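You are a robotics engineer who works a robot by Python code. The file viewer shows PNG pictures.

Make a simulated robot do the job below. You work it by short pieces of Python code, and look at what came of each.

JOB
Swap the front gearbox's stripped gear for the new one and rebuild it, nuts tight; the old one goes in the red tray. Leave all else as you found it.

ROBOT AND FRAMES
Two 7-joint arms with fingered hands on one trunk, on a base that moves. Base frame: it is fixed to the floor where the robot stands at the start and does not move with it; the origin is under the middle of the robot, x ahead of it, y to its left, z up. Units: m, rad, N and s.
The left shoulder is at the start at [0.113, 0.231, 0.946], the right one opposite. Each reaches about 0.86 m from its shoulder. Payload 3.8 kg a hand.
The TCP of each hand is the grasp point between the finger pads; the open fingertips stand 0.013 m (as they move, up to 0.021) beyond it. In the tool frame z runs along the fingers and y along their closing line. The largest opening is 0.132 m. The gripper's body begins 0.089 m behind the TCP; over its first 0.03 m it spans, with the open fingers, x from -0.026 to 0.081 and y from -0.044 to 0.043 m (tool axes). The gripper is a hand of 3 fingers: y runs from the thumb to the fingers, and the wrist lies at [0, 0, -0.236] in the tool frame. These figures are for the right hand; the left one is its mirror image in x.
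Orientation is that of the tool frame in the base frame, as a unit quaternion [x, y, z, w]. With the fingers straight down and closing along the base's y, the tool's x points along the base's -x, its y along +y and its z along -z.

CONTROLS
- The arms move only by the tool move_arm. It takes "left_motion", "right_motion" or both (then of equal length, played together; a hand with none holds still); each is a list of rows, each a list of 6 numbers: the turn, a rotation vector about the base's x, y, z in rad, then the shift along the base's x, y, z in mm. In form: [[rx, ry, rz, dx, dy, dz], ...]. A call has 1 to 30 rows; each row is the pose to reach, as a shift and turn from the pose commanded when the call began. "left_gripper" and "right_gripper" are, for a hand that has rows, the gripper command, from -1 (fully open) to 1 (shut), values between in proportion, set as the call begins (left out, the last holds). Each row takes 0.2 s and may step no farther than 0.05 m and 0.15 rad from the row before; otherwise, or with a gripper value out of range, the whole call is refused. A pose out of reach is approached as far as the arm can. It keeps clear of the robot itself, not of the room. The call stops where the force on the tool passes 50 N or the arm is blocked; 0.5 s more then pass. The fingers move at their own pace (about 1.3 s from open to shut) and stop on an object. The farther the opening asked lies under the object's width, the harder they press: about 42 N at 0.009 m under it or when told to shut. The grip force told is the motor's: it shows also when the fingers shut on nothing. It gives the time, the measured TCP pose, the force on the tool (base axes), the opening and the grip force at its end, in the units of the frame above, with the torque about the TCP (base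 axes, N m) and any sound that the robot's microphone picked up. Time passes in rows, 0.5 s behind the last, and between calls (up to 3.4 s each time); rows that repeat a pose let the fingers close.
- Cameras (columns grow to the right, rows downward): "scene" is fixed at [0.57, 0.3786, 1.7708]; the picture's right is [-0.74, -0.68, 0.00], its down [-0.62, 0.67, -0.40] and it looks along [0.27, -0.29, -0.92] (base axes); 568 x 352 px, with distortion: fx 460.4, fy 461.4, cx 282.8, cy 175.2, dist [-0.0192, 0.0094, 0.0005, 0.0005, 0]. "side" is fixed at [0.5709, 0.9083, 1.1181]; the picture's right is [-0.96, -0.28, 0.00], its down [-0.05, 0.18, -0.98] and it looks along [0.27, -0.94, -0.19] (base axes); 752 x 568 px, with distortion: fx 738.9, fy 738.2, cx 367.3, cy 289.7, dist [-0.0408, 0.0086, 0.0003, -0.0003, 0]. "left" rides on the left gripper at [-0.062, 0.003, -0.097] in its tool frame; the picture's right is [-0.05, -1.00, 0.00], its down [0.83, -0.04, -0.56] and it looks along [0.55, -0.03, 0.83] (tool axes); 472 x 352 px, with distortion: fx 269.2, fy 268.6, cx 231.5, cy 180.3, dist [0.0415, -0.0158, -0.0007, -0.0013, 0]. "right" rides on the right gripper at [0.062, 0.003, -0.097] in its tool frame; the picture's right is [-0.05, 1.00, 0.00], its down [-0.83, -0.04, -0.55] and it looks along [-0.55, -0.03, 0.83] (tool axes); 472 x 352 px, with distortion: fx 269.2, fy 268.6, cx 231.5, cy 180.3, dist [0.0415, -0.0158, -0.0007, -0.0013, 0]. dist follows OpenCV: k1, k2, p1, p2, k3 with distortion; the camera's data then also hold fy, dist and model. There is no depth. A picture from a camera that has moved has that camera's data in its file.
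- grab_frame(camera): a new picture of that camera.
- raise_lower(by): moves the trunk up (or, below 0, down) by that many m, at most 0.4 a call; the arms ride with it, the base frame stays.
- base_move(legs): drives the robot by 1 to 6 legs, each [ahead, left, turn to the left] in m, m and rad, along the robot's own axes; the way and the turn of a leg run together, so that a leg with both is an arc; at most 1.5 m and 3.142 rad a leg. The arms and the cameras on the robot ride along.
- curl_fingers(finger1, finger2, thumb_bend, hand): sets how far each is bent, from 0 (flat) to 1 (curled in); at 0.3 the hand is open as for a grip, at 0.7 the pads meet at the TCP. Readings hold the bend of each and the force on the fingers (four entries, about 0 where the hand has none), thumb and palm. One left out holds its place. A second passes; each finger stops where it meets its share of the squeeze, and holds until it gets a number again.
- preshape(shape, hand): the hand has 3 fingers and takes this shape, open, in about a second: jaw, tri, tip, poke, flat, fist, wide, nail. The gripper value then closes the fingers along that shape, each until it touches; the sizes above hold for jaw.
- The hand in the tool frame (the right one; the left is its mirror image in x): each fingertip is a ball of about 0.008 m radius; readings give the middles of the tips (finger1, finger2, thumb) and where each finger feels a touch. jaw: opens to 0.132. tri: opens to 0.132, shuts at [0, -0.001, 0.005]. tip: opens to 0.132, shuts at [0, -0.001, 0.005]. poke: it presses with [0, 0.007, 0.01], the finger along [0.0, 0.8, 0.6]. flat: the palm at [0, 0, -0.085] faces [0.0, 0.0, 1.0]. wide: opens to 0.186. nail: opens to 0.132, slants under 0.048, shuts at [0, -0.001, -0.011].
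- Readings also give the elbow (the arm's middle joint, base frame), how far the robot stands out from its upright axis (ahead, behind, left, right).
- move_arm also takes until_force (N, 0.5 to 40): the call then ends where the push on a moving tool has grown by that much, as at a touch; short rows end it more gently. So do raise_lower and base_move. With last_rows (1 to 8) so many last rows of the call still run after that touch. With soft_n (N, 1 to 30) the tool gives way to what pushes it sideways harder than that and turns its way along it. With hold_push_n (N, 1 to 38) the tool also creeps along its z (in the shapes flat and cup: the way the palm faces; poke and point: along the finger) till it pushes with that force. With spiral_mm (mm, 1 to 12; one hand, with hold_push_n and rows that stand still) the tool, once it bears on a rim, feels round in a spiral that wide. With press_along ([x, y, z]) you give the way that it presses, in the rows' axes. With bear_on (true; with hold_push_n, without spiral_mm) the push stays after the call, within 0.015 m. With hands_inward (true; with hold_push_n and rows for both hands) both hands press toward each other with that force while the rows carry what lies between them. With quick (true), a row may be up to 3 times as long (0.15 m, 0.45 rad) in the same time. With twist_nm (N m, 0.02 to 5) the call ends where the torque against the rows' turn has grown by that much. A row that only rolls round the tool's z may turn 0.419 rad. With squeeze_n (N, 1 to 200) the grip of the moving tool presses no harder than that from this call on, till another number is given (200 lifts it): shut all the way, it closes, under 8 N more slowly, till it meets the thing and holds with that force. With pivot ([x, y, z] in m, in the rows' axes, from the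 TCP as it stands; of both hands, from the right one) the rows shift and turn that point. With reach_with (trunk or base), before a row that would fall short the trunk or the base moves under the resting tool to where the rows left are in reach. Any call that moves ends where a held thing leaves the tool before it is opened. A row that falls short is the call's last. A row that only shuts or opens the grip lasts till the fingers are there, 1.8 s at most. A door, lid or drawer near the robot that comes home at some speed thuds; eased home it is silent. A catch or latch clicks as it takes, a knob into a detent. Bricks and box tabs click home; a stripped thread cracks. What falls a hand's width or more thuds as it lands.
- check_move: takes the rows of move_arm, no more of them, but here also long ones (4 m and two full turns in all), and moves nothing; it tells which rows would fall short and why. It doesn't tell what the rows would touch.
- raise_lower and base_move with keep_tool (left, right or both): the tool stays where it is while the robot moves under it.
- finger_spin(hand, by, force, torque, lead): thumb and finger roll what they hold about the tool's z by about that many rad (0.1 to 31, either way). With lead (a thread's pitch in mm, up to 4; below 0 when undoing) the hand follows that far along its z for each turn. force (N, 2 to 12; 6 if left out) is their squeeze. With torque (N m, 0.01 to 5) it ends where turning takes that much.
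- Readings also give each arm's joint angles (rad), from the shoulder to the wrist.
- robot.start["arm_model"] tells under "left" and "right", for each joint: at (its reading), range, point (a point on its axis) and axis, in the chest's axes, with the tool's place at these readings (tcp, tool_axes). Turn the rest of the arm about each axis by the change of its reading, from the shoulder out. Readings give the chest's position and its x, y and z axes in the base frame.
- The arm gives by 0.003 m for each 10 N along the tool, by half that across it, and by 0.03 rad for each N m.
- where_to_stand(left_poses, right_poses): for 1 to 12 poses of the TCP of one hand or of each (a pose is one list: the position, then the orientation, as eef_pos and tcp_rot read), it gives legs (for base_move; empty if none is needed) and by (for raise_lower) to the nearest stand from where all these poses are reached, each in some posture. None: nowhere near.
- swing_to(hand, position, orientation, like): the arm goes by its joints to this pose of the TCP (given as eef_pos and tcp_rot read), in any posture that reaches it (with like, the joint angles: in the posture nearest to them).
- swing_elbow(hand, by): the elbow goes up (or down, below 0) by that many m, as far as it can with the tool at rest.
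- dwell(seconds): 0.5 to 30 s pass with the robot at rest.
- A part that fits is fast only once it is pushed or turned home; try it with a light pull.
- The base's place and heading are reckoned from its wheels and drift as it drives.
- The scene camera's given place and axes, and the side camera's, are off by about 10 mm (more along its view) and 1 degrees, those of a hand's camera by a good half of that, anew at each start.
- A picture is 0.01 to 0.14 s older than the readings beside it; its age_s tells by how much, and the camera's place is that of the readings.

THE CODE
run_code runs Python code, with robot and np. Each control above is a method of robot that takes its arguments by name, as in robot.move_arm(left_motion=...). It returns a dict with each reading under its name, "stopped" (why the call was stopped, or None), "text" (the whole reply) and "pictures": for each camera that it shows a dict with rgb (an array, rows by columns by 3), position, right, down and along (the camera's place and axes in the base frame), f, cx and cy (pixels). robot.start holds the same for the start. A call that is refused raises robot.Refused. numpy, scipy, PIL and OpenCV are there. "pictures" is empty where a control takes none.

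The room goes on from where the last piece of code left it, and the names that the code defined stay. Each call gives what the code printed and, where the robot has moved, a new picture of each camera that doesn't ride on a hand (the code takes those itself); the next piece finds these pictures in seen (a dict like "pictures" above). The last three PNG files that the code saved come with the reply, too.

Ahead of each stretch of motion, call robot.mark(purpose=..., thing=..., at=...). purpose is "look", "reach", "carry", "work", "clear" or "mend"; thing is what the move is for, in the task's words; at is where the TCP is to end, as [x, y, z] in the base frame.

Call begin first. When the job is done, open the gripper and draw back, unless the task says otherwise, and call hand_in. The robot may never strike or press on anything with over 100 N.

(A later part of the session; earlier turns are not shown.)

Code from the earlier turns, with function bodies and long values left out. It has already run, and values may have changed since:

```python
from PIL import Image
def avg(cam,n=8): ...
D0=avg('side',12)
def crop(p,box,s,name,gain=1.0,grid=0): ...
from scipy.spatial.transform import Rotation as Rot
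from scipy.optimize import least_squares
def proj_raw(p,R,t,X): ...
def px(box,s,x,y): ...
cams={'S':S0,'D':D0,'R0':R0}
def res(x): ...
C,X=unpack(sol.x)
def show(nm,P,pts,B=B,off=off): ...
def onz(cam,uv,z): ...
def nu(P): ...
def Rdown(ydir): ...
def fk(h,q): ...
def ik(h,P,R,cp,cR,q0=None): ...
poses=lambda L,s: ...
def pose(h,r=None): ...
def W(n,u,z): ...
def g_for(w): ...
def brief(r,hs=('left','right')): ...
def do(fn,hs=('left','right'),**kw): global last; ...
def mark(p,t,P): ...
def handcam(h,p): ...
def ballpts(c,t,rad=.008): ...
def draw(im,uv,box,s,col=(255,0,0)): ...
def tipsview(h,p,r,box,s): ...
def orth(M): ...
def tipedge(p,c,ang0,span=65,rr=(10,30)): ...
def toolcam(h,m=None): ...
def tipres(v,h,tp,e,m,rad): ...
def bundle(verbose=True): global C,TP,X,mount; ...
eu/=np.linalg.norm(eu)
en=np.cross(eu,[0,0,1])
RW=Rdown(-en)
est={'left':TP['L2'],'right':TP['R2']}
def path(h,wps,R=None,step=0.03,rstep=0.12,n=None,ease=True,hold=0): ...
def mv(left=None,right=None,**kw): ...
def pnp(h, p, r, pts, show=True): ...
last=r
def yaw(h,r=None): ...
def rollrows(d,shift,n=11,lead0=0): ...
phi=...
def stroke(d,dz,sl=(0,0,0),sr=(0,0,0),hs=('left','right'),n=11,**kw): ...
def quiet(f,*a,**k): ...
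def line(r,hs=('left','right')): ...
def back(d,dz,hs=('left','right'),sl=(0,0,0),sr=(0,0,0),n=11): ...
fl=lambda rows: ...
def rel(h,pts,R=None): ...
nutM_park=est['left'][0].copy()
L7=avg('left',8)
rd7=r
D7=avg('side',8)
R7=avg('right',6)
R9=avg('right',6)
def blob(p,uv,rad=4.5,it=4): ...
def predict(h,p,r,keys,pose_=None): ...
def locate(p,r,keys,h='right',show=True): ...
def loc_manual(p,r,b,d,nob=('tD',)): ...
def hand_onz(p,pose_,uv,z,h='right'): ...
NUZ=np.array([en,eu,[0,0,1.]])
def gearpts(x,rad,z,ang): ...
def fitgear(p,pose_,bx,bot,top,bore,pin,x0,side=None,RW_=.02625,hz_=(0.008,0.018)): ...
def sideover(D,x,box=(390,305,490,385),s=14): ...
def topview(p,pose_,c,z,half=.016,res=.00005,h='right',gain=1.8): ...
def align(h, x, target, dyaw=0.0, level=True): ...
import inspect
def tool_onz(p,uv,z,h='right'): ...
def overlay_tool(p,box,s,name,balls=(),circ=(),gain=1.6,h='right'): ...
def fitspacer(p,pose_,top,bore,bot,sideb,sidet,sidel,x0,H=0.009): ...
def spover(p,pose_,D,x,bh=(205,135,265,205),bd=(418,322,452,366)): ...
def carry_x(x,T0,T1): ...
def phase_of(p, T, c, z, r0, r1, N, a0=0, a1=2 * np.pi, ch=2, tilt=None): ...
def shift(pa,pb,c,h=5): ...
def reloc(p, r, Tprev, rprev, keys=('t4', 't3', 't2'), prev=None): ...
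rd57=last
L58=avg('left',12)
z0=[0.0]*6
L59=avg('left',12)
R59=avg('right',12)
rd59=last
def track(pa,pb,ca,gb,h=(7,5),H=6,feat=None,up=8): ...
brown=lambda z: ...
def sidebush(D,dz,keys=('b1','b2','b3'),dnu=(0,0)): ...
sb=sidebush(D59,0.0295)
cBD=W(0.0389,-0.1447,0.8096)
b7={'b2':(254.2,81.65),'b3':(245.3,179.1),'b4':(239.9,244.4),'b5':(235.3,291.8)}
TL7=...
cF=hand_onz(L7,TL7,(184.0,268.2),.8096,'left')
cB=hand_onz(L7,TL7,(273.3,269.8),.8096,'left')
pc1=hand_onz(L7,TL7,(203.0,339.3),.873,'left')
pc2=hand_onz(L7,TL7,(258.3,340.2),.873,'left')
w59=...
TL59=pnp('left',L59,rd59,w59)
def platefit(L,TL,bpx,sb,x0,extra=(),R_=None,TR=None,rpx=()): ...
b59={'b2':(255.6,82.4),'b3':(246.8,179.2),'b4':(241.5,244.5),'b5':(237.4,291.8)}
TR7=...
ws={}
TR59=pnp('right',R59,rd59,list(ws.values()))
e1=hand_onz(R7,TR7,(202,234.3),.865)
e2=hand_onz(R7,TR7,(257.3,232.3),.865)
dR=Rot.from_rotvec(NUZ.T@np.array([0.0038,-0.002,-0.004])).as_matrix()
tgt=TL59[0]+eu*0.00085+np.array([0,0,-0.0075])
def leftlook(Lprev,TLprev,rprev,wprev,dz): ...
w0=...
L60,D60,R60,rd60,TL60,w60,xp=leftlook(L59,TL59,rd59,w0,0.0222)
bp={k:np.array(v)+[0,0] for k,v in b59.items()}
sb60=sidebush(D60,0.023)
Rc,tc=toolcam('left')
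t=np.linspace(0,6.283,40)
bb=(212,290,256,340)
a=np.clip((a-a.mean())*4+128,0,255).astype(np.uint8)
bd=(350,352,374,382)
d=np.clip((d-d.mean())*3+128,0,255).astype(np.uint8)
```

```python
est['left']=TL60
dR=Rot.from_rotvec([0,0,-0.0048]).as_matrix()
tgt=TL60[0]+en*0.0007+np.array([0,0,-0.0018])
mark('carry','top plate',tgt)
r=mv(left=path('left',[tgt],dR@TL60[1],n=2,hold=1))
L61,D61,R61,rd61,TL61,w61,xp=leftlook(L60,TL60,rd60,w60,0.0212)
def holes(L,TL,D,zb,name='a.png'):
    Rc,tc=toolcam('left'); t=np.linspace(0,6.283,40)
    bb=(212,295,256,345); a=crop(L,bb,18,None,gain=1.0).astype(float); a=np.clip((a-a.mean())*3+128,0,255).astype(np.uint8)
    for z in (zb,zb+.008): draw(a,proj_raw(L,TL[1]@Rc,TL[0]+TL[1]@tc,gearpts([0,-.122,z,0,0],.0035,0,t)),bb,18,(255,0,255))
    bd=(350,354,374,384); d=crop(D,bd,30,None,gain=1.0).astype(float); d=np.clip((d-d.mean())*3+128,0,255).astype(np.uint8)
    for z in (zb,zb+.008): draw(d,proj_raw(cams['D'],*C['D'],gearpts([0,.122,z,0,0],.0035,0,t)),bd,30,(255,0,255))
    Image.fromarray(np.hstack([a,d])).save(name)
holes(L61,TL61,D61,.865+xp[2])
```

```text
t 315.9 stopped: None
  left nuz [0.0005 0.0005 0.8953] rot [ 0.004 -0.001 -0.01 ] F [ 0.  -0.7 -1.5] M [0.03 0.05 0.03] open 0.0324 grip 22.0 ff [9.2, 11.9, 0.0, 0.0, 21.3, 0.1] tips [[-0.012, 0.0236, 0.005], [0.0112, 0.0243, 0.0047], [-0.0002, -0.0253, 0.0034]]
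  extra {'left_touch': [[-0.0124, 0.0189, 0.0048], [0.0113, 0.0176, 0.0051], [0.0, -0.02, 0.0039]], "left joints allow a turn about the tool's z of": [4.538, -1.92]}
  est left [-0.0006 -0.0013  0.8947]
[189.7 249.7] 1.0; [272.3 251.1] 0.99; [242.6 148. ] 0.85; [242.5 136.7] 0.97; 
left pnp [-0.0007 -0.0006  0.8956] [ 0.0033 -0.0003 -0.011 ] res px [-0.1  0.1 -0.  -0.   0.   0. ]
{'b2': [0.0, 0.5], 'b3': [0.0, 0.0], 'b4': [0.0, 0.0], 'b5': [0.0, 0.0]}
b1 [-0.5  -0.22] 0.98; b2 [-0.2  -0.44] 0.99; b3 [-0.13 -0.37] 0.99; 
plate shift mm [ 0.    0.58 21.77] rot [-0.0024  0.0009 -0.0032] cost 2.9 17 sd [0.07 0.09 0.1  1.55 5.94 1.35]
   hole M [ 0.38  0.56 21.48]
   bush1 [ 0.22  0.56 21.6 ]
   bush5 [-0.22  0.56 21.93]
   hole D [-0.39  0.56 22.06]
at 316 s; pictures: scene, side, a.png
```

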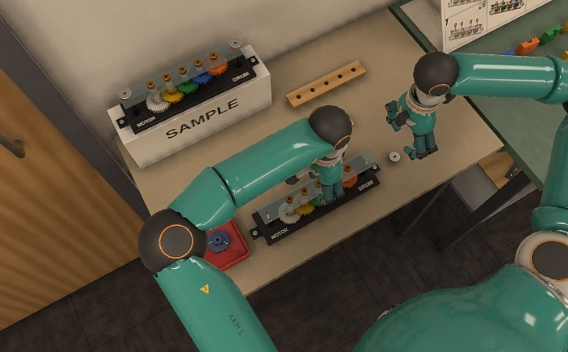

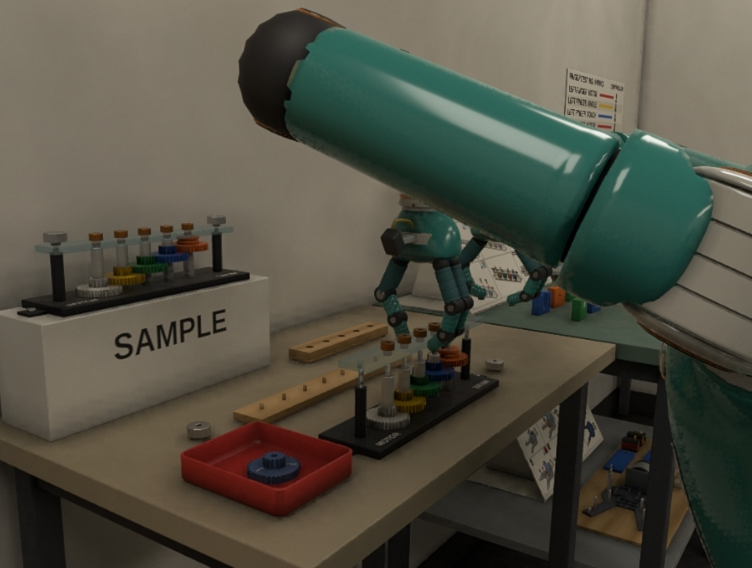

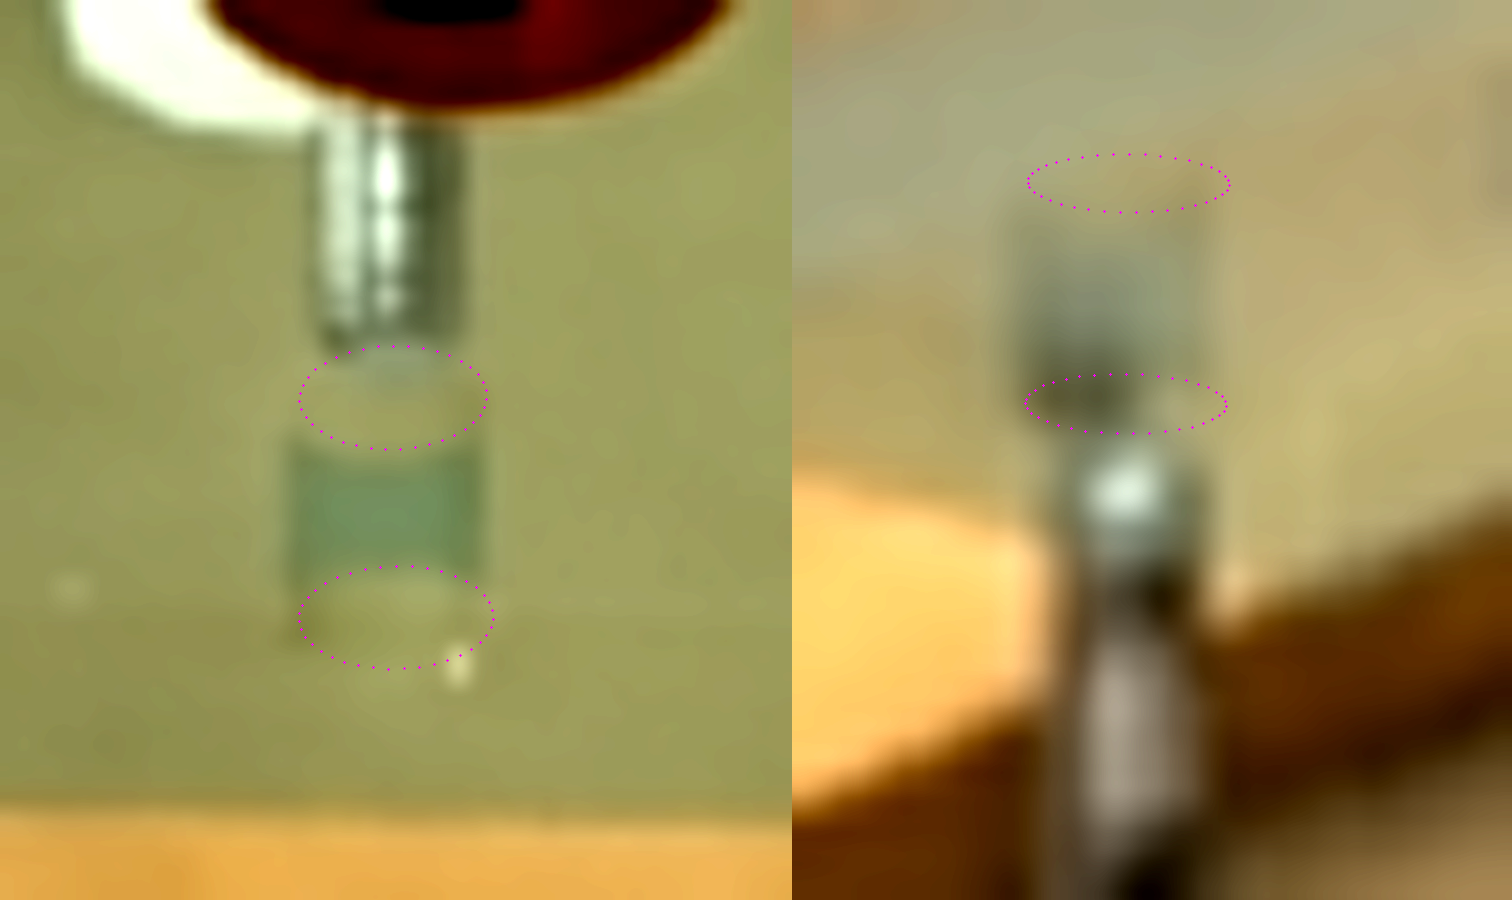

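```python
est['left']=TL61
dR=Rot.from_rotvec([0,0,0.0015]).as_matrix()
P0=TL61[0]; dxy=-eu*0.0005
pts=[P0+dxy+[0,0,-z] for z in (.001,.002,.0035,.005,.0067,.0082)]
mark('carry','top plate',W(0,-.0016,.874))
r=mv(left=rel('left',pts,dR@TL61[1]),until_force=2.5)
w61b=[(Q,q,h) for Q,q,h in w61 if h!=13]+[(W(0,0,.864),(242.5,136.7),10)]
L62,D62,R62,rd62,TL62,w62,xp=leftlook(L61,TL61,rd61,w61b,0.0136)
crop(L62,(170,20,310,352),4,'a.png',gain=1.2,grid=10)
crop(D62,(335,300,495,400),8,'b.png',gain=1.6)
crop(R62,(185,220,280,352),8,'c.png',gain=1.4,grid=10)
```

```text
t 317.5 stopped: None
  left nuz [ 0.0007 -0.0018  0.8861] rot [ 0.004 -0.001 -0.01 ] F [-0.8 -0.6 -1.6] M [0.01 0.04 0.01] open 0.0324 grip 21.9 ff [9.6, 11.8, 0.0, 0.1, 21.1, 0.0] tips [[-0.012, 0.0236, 0.005], [0.0112, 0.0243, 0.0047], [-0.0002, -0.0253, 0.0034]]
  extra {'left_touch': [[-0.0121, 0.0192, 0.0048], [0.011, 0.0179, 0.0047], [-0.0001, -0.0187, 0.004]], "left joints allow a turn about the tool's z of": [4.538, -1.92]}
  est left [-0.0007 -0.0011  0.8874]
[187.6 256.8] 1.0; [272.8 258.2] 0.99; [240.9 142.4] 0.78; 
left pnp [ 0.0001 -0.0011  0.8866] [ 0.0032 -0.     -0.0112] res px [-0.   0.1 -0.  -0.1]
{'b2': [-0.38, 0.62], 'b3': [0.0, 0.0], 'b4': [0.12, -0.12], 'b5': [0.38, -0.12]}
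b1 [-0.87  0.61] 0.97; b2 [-0.66  0.49] 0.99; b3 [-0.58  0.51] 0.99; 
plate shift mm [ 0.87  0.12 12.83] rot [-0.0005  0.0006 -0.0009] cost 2.5 17 sd [0.07 0.09 0.1  1.56 5.94 1.35]
   hole M [ 0.98  0.12 12.77]
   bush1 [ 0.93  0.12 12.79]
   bush5 [ 0.8   0.12 12.86]
   hole D [ 0.76  0.12 12.89]
at 318 s; pictures: scene, side, a.png, b.png, c.png
```

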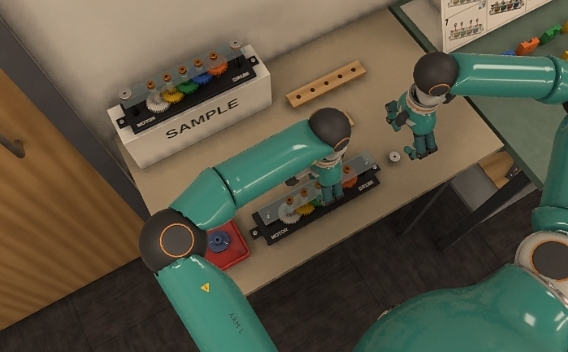

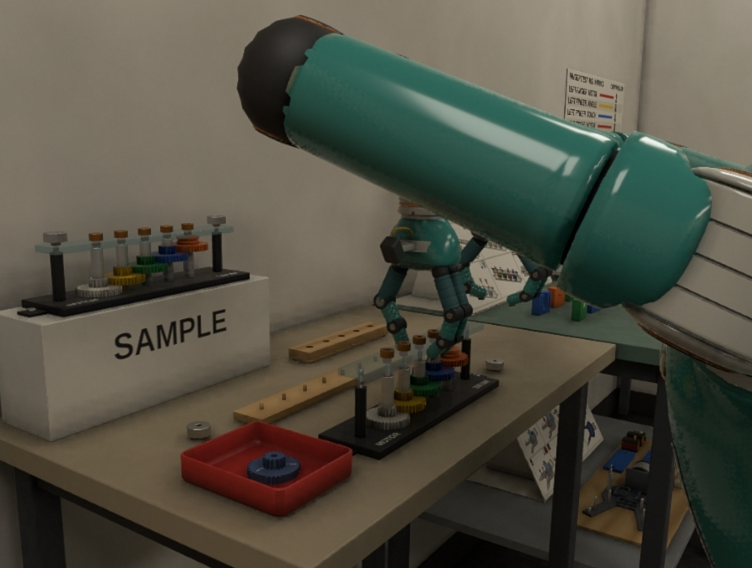

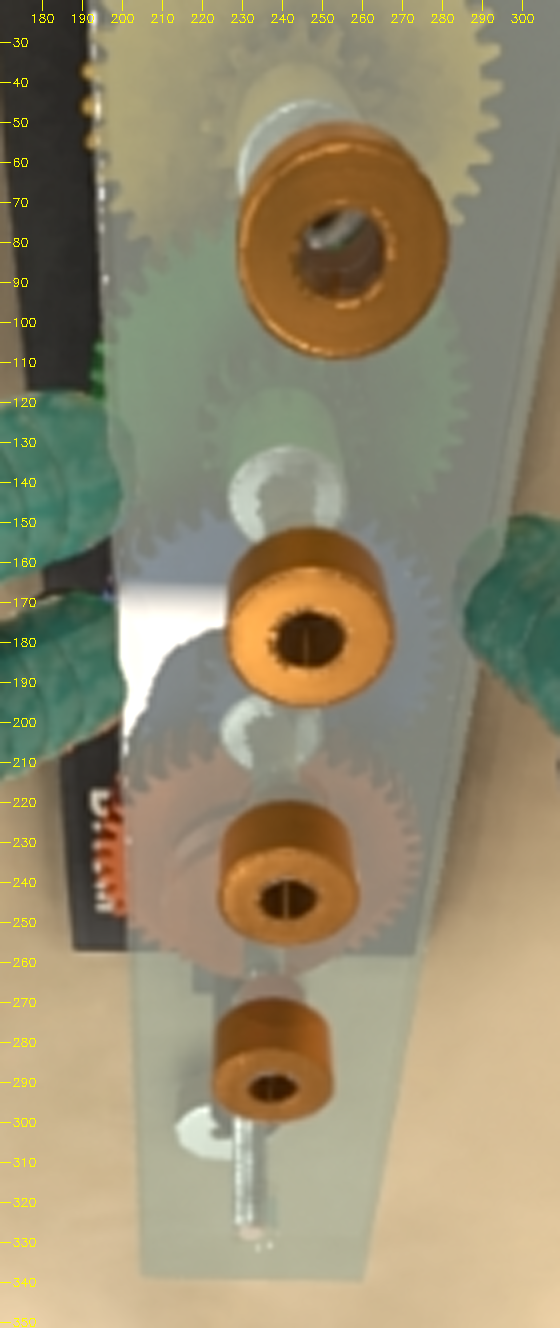

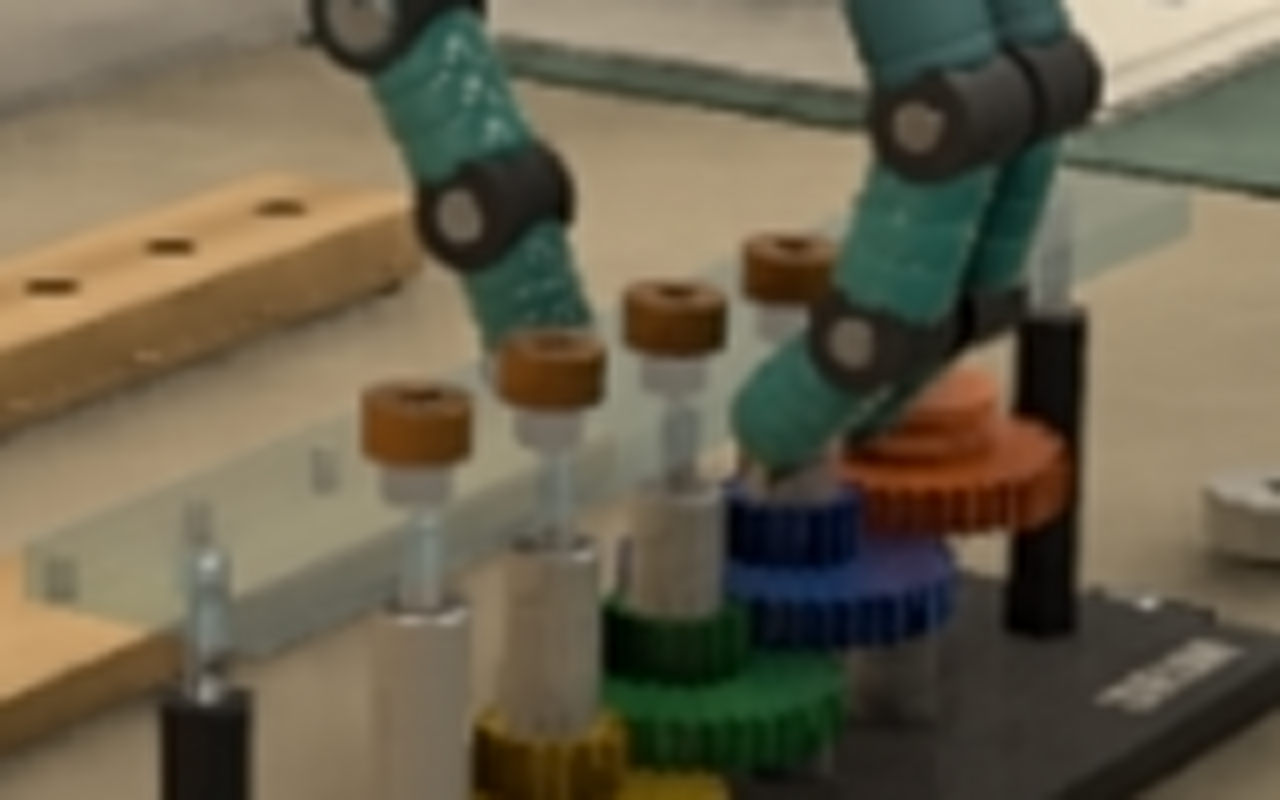

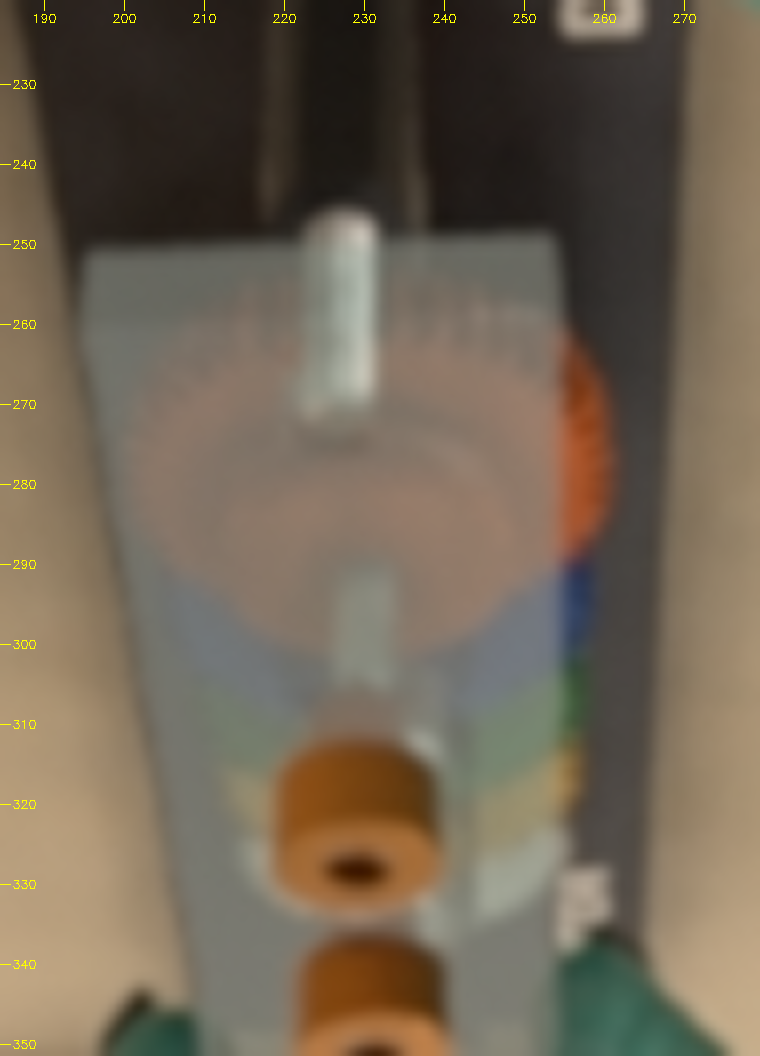

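```python
est['left']=TL62
P0=TL62[0]; dxy=-en*0.00095-eu*0.0001
pts=[P0+dxy*0.9,P0+dxy]+[P0+dxy+[0,0,-z] for z in (.001,.002,.003,.004)]
mark('carry','top plate',W(0,-.0016,.874))
r=mv(left=rel('left',pts),until_force=3)
L63,D63,R63,rd63,TL63,w63,xp=leftlook(L62,TL62,rd62,w62,0.009)
crop(L63,(170,20,310,352),4,'a.png',gain=1.2,grid=10)
crop(D63,(335,300,495,400),8,'b.png',gain=1.6)
```

```text
t 319.2 stopped: None
  left nuz [ 0.0005 -0.0006  0.8815] rot [ 0.004 -0.001 -0.01 ] F [ 0.3 -0.8 -1.9] M [ 0.01  0.01 -0.02] open 0.0324 grip 22.4 ff [9.2, 12.0, 0.1, 0.0, 21.6, 0.0] tips [[-0.012, 0.0236, 0.005], [0.0112, 0.0243, 0.0047], [-0.0002, -0.0253, 0.0034]]
  extra {'left_touch': [[-0.0119, 0.0192, 0.0058], [0.0109, 0.0185, 0.0049], [-0.0004, -0.0189, 0.0047]], "left joints allow a turn about the tool's z of": [4.538, -1.92]}
  est left [-0.0008 -0.0012  0.8826]
[188.5 260. ] 1.0; [274.7 261.4] 0.98; 
left pnp [-0.0012 -0.0016  0.8826] [ 0.0034  0.0001 -0.0104] res px [-0.1  0.1  0.1 -0.1]
{'b2': [0.12, 1.38], 'b3': [0.38, -0.12], 'b4': [0.5, 0.0], 'b5': [0.75, 0.12]}
b1 [0.21 0.59] 0.99; b2 [0.56 0.34] 0.99; b3 [0.53 0.36] 0.99; 
plate shift mm [-0.24 -0.69  8.47] rot [-0.0037 -0.0002 -0.001 ] cost 5.9 17 sd [0.07 0.09 0.1  1.56 5.94 1.36]
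   hole M [-0.11 -0.72  8.02]
   bush1 [-0.16 -0.72  8.21]
   bush5 [-0.31 -0.72  8.73]
   hole D [-0.36 -0.72  8.92]
at 319 s; pictures: scene, side, a.png, b.png
```

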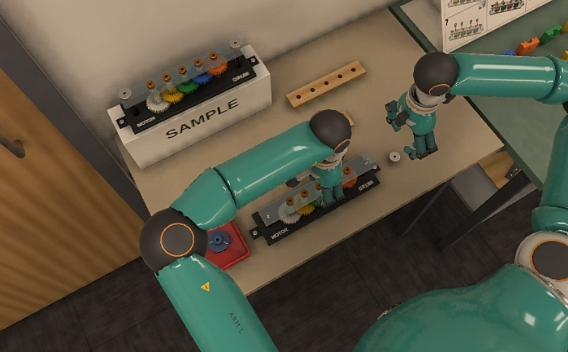

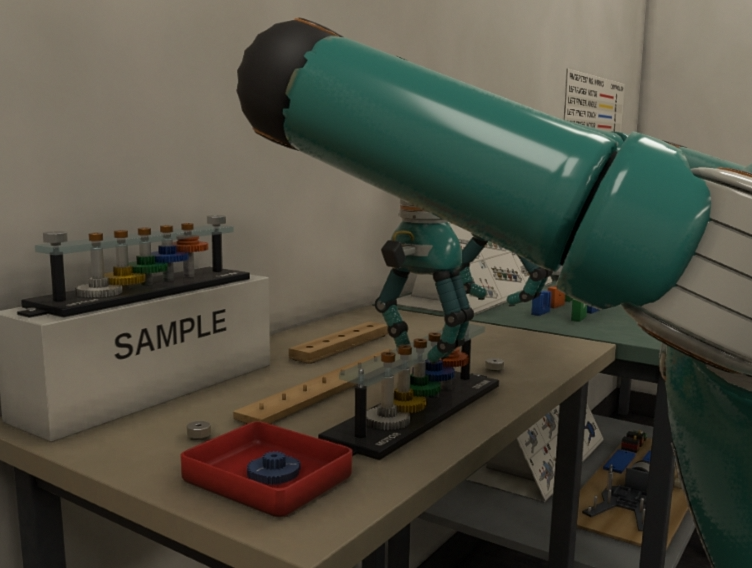

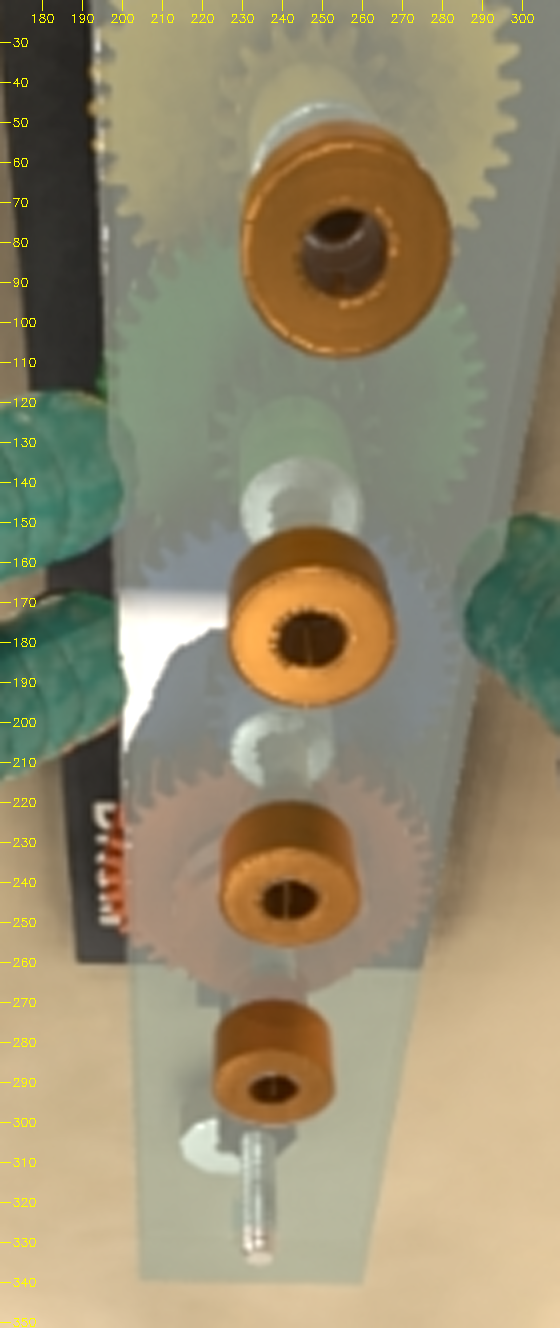

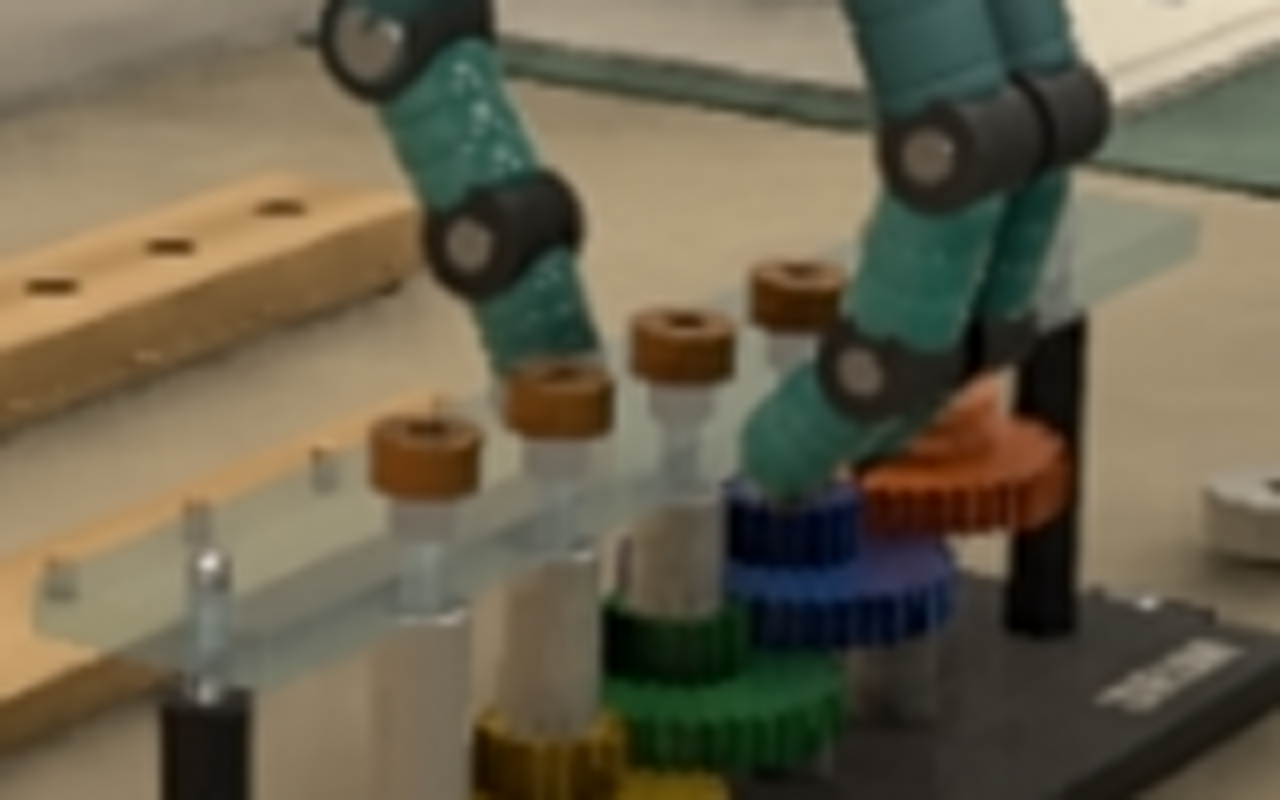

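```python
est['left']=TL63
P0=TL63[0]; dxy=eu*0.0004
pts=[P0+dxy+[0,0,-z] for z in (.002,.004,.006,.0075,.0087,.0097)]
mark('carry','top plate',W(0,-.0016,.8735))
r=mv(left=rel('left',pts),until_force=3)
L64,D64,R64,rd64,TL64,w64,xp=leftlook(L63,TL63,rd63,w63,0.0)
Image.fromarray(np.hstack([crop(L7,(170,20,310,352),3.5,None,gain=1.2),crop(L64,(170,20,310,352),3.5,None,gain=1.2)])).save('a.png')
Image.fromarray(np.vstack([crop(D7,(335,310,495,400),6,None,gain=1.6),crop(D64,(335,310,495,400),6,None,gain=1.6)])).save('b.png')
```

```text
t 320.9 stopped: None
  left nuz [-0.0004 -0.0013  0.8739] rot [ 0.004 -0.001 -0.01 ] F [ 0.6  0.7 -0.4] M [0.01 0.01 0.03] open 0.0324 grip 22.2 ff [9.5, 12.0, 0.1, 0.0, 21.9, 0.0] tips [[-0.012, 0.0236, 0.005], [0.0126, 0.0239, 0.0053], [-0.0002, -0.0253, 0.0034]]
  extra {'left_touch': [[-0.0118, 0.0188, 0.0041], [0.0116, 0.0181, 0.005], [-0.0007, -0.0194, 0.0039]], "left joints allow a turn about the tool's z of": [4.538, -1.92]}
  est left [-0.0012 -0.0012  0.8729]
[187.6 268.2] 1.0; [276.6 269.6] 0.97; 
left pnp [-0.0015 -0.0013  0.8739] [ 0.0035 -0.     -0.011 ] res px [-0.1  0.1  0.  -0.1]
{'b2': [0.75, 1.38], 'b3': [1.0, 0.88], 'b4': [1.12, 0.0], 'b5': [1.12, 0.0]}
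b1 [0.25 0.12] 1.0; b2 [0.62 0.  ] 0.99; b3 [0.38 0.  ] 1.0; 
plate shift mm [-0.32 -0.41 -0.07] rot [-0.0008 -0.     -0.0004] cost 2.7 17 sd [0.07 0.09 0.1  1.56 5.94 1.36]
   hole M [-0.28 -0.41 -0.16]
   bush1 [-0.3  -0.41 -0.12]
   bush5 [-0.35 -0.41 -0.02]
   hole D [-0.37 -0.41  0.02]
at 321 s; pictures: scene, side, a.png, b.png
```

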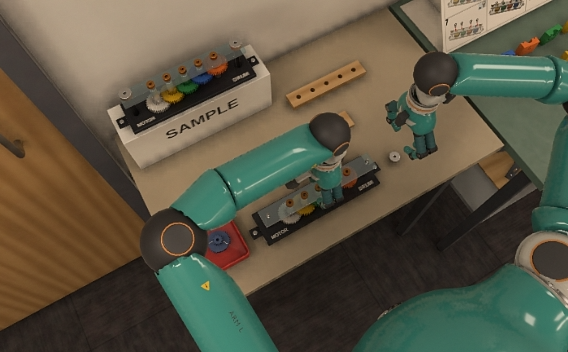

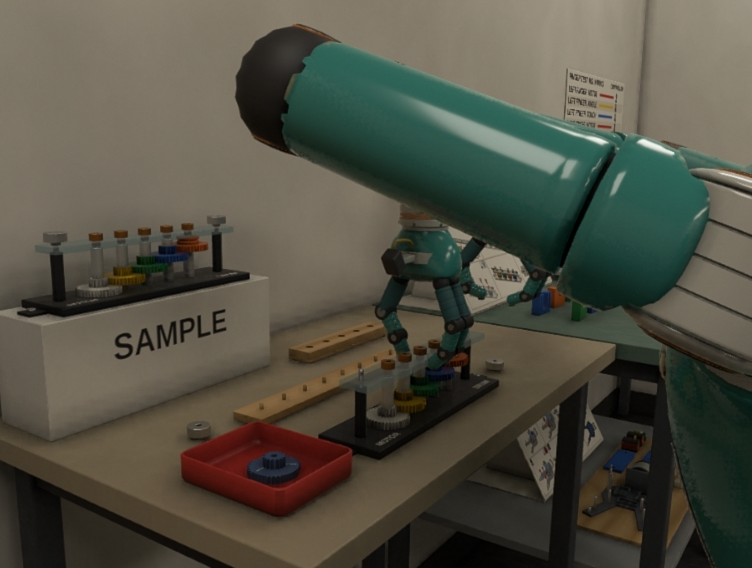

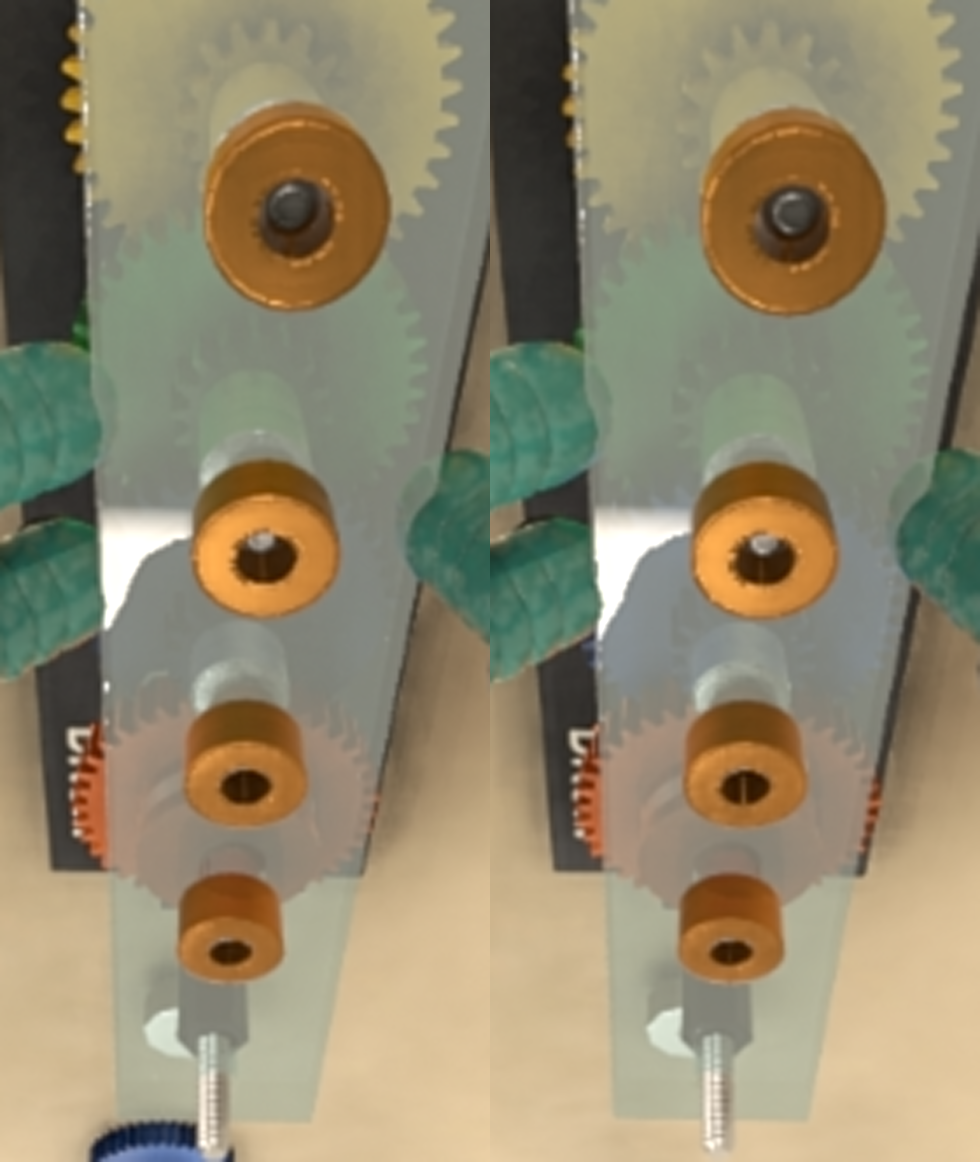

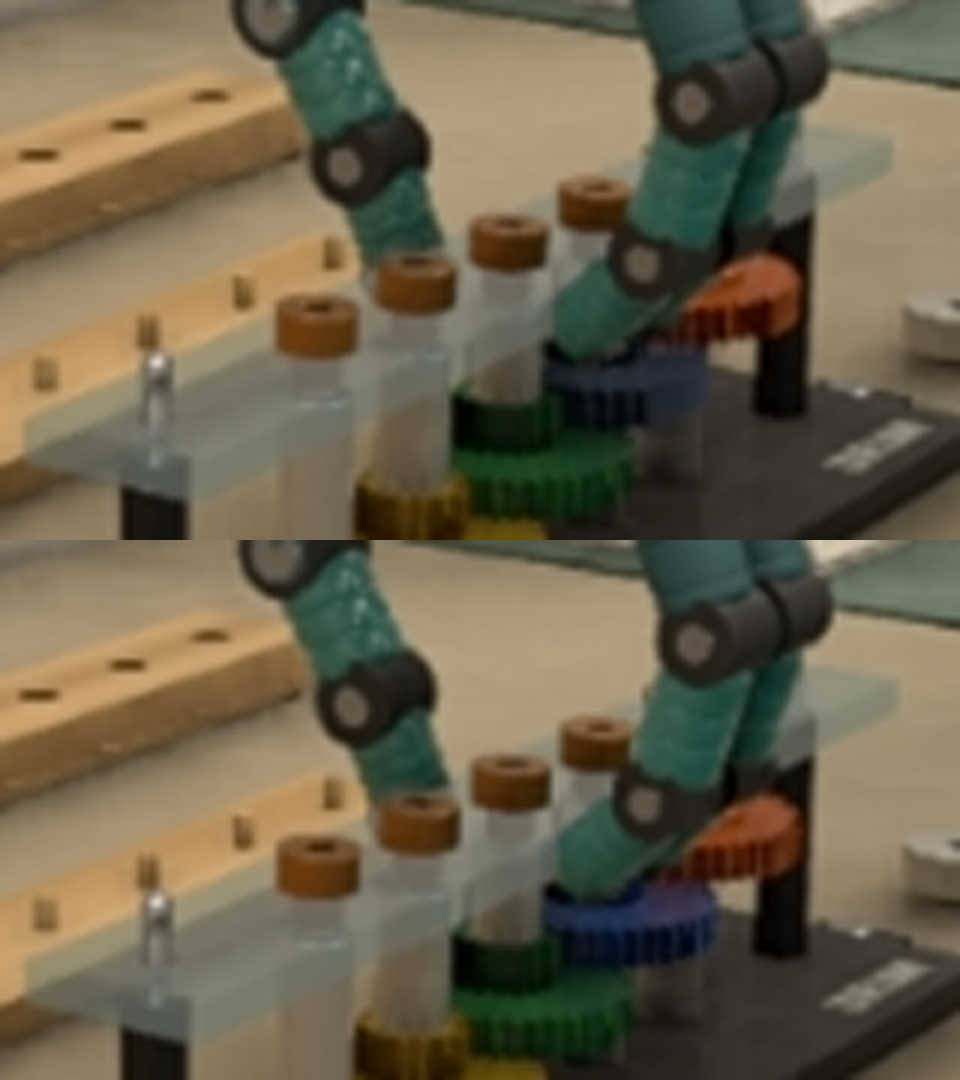

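```python
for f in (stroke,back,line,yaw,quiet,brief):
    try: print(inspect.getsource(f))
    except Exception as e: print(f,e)
print(phi, nu(nutM_park), nu(X['nutDp']))
print(nu(hand_onz(R59,TR59,ws['nut'][1],0.8148)))
P,R=pose('left',rd57); uv=px((130,0),2.6,1561-1092,730); print(nu(hand_onz(L58,(P,R),uv,.8148,'left')))
crop(D64,(170,405,230,455),14,'a.png',gain=1.6,grid=10)
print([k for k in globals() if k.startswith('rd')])
for k in ('rd3','rd4','rd5','rd6','rd2','rd1'):
    if k in globals():
        r=globals()[k]; print(k,r['time'],nu(pose('left',r)[0]),nu(pose('right',r)[0]),r['left_opening'],r['right_opening'],r.get('left_touch'),r.get('right_touch'))
```

```text
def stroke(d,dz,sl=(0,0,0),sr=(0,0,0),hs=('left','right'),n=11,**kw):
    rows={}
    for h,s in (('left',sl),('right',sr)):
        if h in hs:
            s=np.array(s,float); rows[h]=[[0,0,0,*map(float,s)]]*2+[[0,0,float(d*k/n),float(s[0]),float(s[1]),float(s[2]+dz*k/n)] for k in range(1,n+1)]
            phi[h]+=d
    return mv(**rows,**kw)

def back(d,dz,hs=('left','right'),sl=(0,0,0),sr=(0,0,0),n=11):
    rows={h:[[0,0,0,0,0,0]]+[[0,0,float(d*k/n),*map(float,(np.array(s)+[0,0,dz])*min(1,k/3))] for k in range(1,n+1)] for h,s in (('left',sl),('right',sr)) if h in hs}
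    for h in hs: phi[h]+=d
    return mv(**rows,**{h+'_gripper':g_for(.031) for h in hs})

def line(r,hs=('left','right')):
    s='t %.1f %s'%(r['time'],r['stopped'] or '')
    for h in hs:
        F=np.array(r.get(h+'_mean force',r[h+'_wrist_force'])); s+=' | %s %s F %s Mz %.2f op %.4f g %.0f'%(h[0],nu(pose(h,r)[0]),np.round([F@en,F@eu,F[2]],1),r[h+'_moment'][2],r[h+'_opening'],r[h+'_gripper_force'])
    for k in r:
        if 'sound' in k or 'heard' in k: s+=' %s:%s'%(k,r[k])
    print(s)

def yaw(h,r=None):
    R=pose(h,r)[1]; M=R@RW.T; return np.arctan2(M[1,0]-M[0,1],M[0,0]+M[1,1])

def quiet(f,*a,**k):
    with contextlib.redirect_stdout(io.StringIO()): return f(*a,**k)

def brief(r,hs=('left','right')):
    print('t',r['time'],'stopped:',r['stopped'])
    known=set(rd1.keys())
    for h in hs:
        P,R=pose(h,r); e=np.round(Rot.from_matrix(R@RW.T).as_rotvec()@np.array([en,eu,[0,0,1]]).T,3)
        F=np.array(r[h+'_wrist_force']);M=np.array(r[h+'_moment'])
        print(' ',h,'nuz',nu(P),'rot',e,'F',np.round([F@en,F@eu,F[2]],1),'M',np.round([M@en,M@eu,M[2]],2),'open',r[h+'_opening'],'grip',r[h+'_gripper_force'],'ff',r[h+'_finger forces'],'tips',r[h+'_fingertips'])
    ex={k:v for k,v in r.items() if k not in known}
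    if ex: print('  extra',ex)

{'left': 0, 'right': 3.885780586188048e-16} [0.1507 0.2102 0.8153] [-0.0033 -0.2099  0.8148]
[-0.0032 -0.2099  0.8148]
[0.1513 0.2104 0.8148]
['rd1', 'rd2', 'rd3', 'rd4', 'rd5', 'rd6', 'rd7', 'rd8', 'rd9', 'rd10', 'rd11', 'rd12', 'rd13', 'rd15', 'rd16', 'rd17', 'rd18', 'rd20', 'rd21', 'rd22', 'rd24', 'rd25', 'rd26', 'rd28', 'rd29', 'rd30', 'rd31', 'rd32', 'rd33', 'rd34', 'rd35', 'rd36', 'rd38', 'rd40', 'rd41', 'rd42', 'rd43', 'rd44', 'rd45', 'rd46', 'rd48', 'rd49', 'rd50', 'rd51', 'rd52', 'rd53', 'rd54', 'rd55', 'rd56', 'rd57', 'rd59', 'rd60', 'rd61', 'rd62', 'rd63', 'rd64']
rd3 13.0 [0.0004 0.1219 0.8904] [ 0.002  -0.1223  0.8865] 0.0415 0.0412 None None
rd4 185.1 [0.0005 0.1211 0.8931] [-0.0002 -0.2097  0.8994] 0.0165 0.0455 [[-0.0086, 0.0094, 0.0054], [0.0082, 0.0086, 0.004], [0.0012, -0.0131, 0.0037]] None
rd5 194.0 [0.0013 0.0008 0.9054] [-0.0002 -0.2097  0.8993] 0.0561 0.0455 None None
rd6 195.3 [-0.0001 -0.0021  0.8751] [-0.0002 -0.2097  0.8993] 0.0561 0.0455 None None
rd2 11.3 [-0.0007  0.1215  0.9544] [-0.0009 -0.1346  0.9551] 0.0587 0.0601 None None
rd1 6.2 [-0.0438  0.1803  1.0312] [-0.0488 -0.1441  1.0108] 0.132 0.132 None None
at 321 s; pictures: a.png
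```

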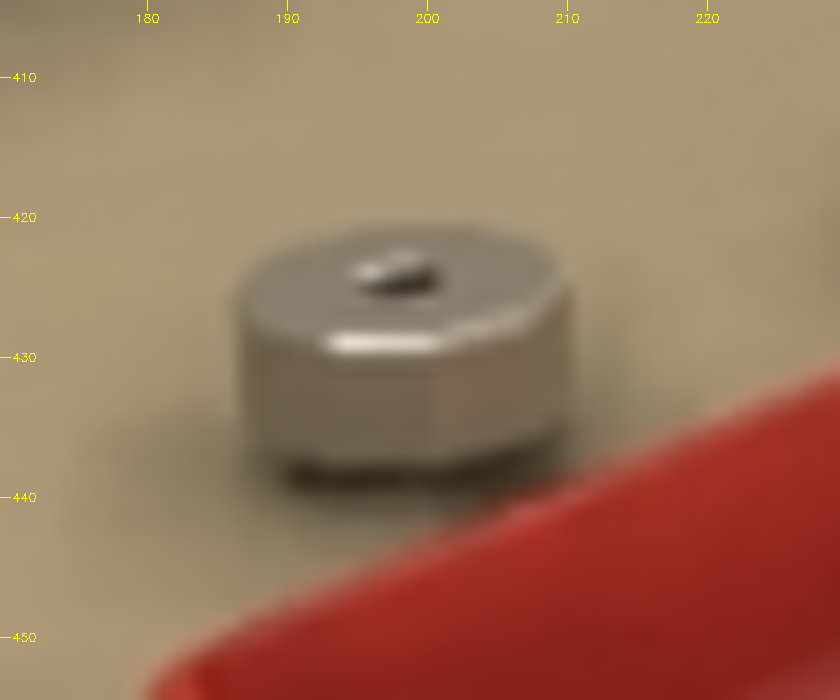

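```python
nutM=W(0.1513,0.2104,0.8148); nutD=X['nutDp']
mark('reach','nuts',nutD)
r=do('preshape',hs=('right',),shape='tip',hand='right')
est['left']=(TL64[0],TL64[1]); est['right']=TR59
rl=[z0,z0]+path('left',[W(-0.001,-0.001,0.899),W(0.012,0.014,0.912),W(0.08,0.11,0.908),W(0.14,0.195,0.875),W(0.1510,0.2104,0.852),W(0.1510,0.2104,0.836)],RW,n=15,hold=1)
rr=path('right',[W(-0.0038,-0.2099,0.836)],RW,n=12)
rr=[z0]*5+rr; rr=rr+[rr[-1]]*(len(rl)-len(rr))
mark('reach','nuts',nutM)
r=mv(left=rl,right=rr,left_gripper=g_for(0.050),right_gripper=g_for(0.036))
L65=avg('left',8); R65=avg('right',8); D65=avg('side',12); rd65=last
Image.fromarray(np.hstack([crop(L65,(100,0,372,352),3,None,gain=1.1),crop(R65,(100,0,372,352),3,None,gain=1.2)])).save('a.png')
Image.fromarray(np.vstack([crop(D0,(335,310,495,430),5,None,gain=1.6),crop(D65,(335,310,495,430),5,None,gain=1.6)])).save('b.png')
```

```text
t 321.8 stopped: None
  right nuz [-0.002  -0.2103  0.898 ] rot [-0.002  0.004  0.004] F [-0.2 -0.3  0.8] M [-0.01  0.01  0.02] open 0.1296 grip 0.0 ff [0.0, 0.0, 0.1, 0.1, 0.0, 0.1] tips [[0.013, 0.0735, 0.005], [-0.0126, 0.0743, 0.0057], [0.0003, -0.0735, 0.0045]]
  extra {'left_touch': [[-0.0111, 0.0189, 0.0051], [0.0104, 0.0182, 0.0054], [-0.0003, -0.0188, 0.0045]]}
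t 327.3 stopped: None
  left nuz [0.1524 0.2121 0.8358] rot [ 0.002 -0.001  0.001] F [ 0.   0.6 -0.1] M [0.01 0.01 0.03] open 0.0496 grip 0.0 ff [0.1, 0.0, 0.0, 0.0, 0.0, 0.1] tips [[-0.0116, 0.0331, 0.0048], [0.0124, 0.0329, 0.0058], [0.0002, -0.0337, 0.0035]]
  right nuz [-0.0021 -0.2074  0.8362] rot [-0.002  0.004  0.004] F [ 0.2 -0.2  0.5] M [-0.03 -0.02  0.01] open 0.0361 grip 0.0 ff [0.0, 0.0, 0.0, 0.1, 0.1, 0.1] tips [[0.0123, 0.0264, 0.0056], [-0.0127, 0.0265, 0.0043], [0.0007, -0.0271, 0.0036]]
  extra {"left joints allow a turn about the tool's z of": [3.84, -2.269], "right joints allow a turn about the tool's z of": [4.887, -0.873]}
  est left [0.151  0.2104 0.836 ]
  est right [-0.0038 -0.2099  0.836 ]
at 327 s; pictures: scene, side, a.png, b.png
```

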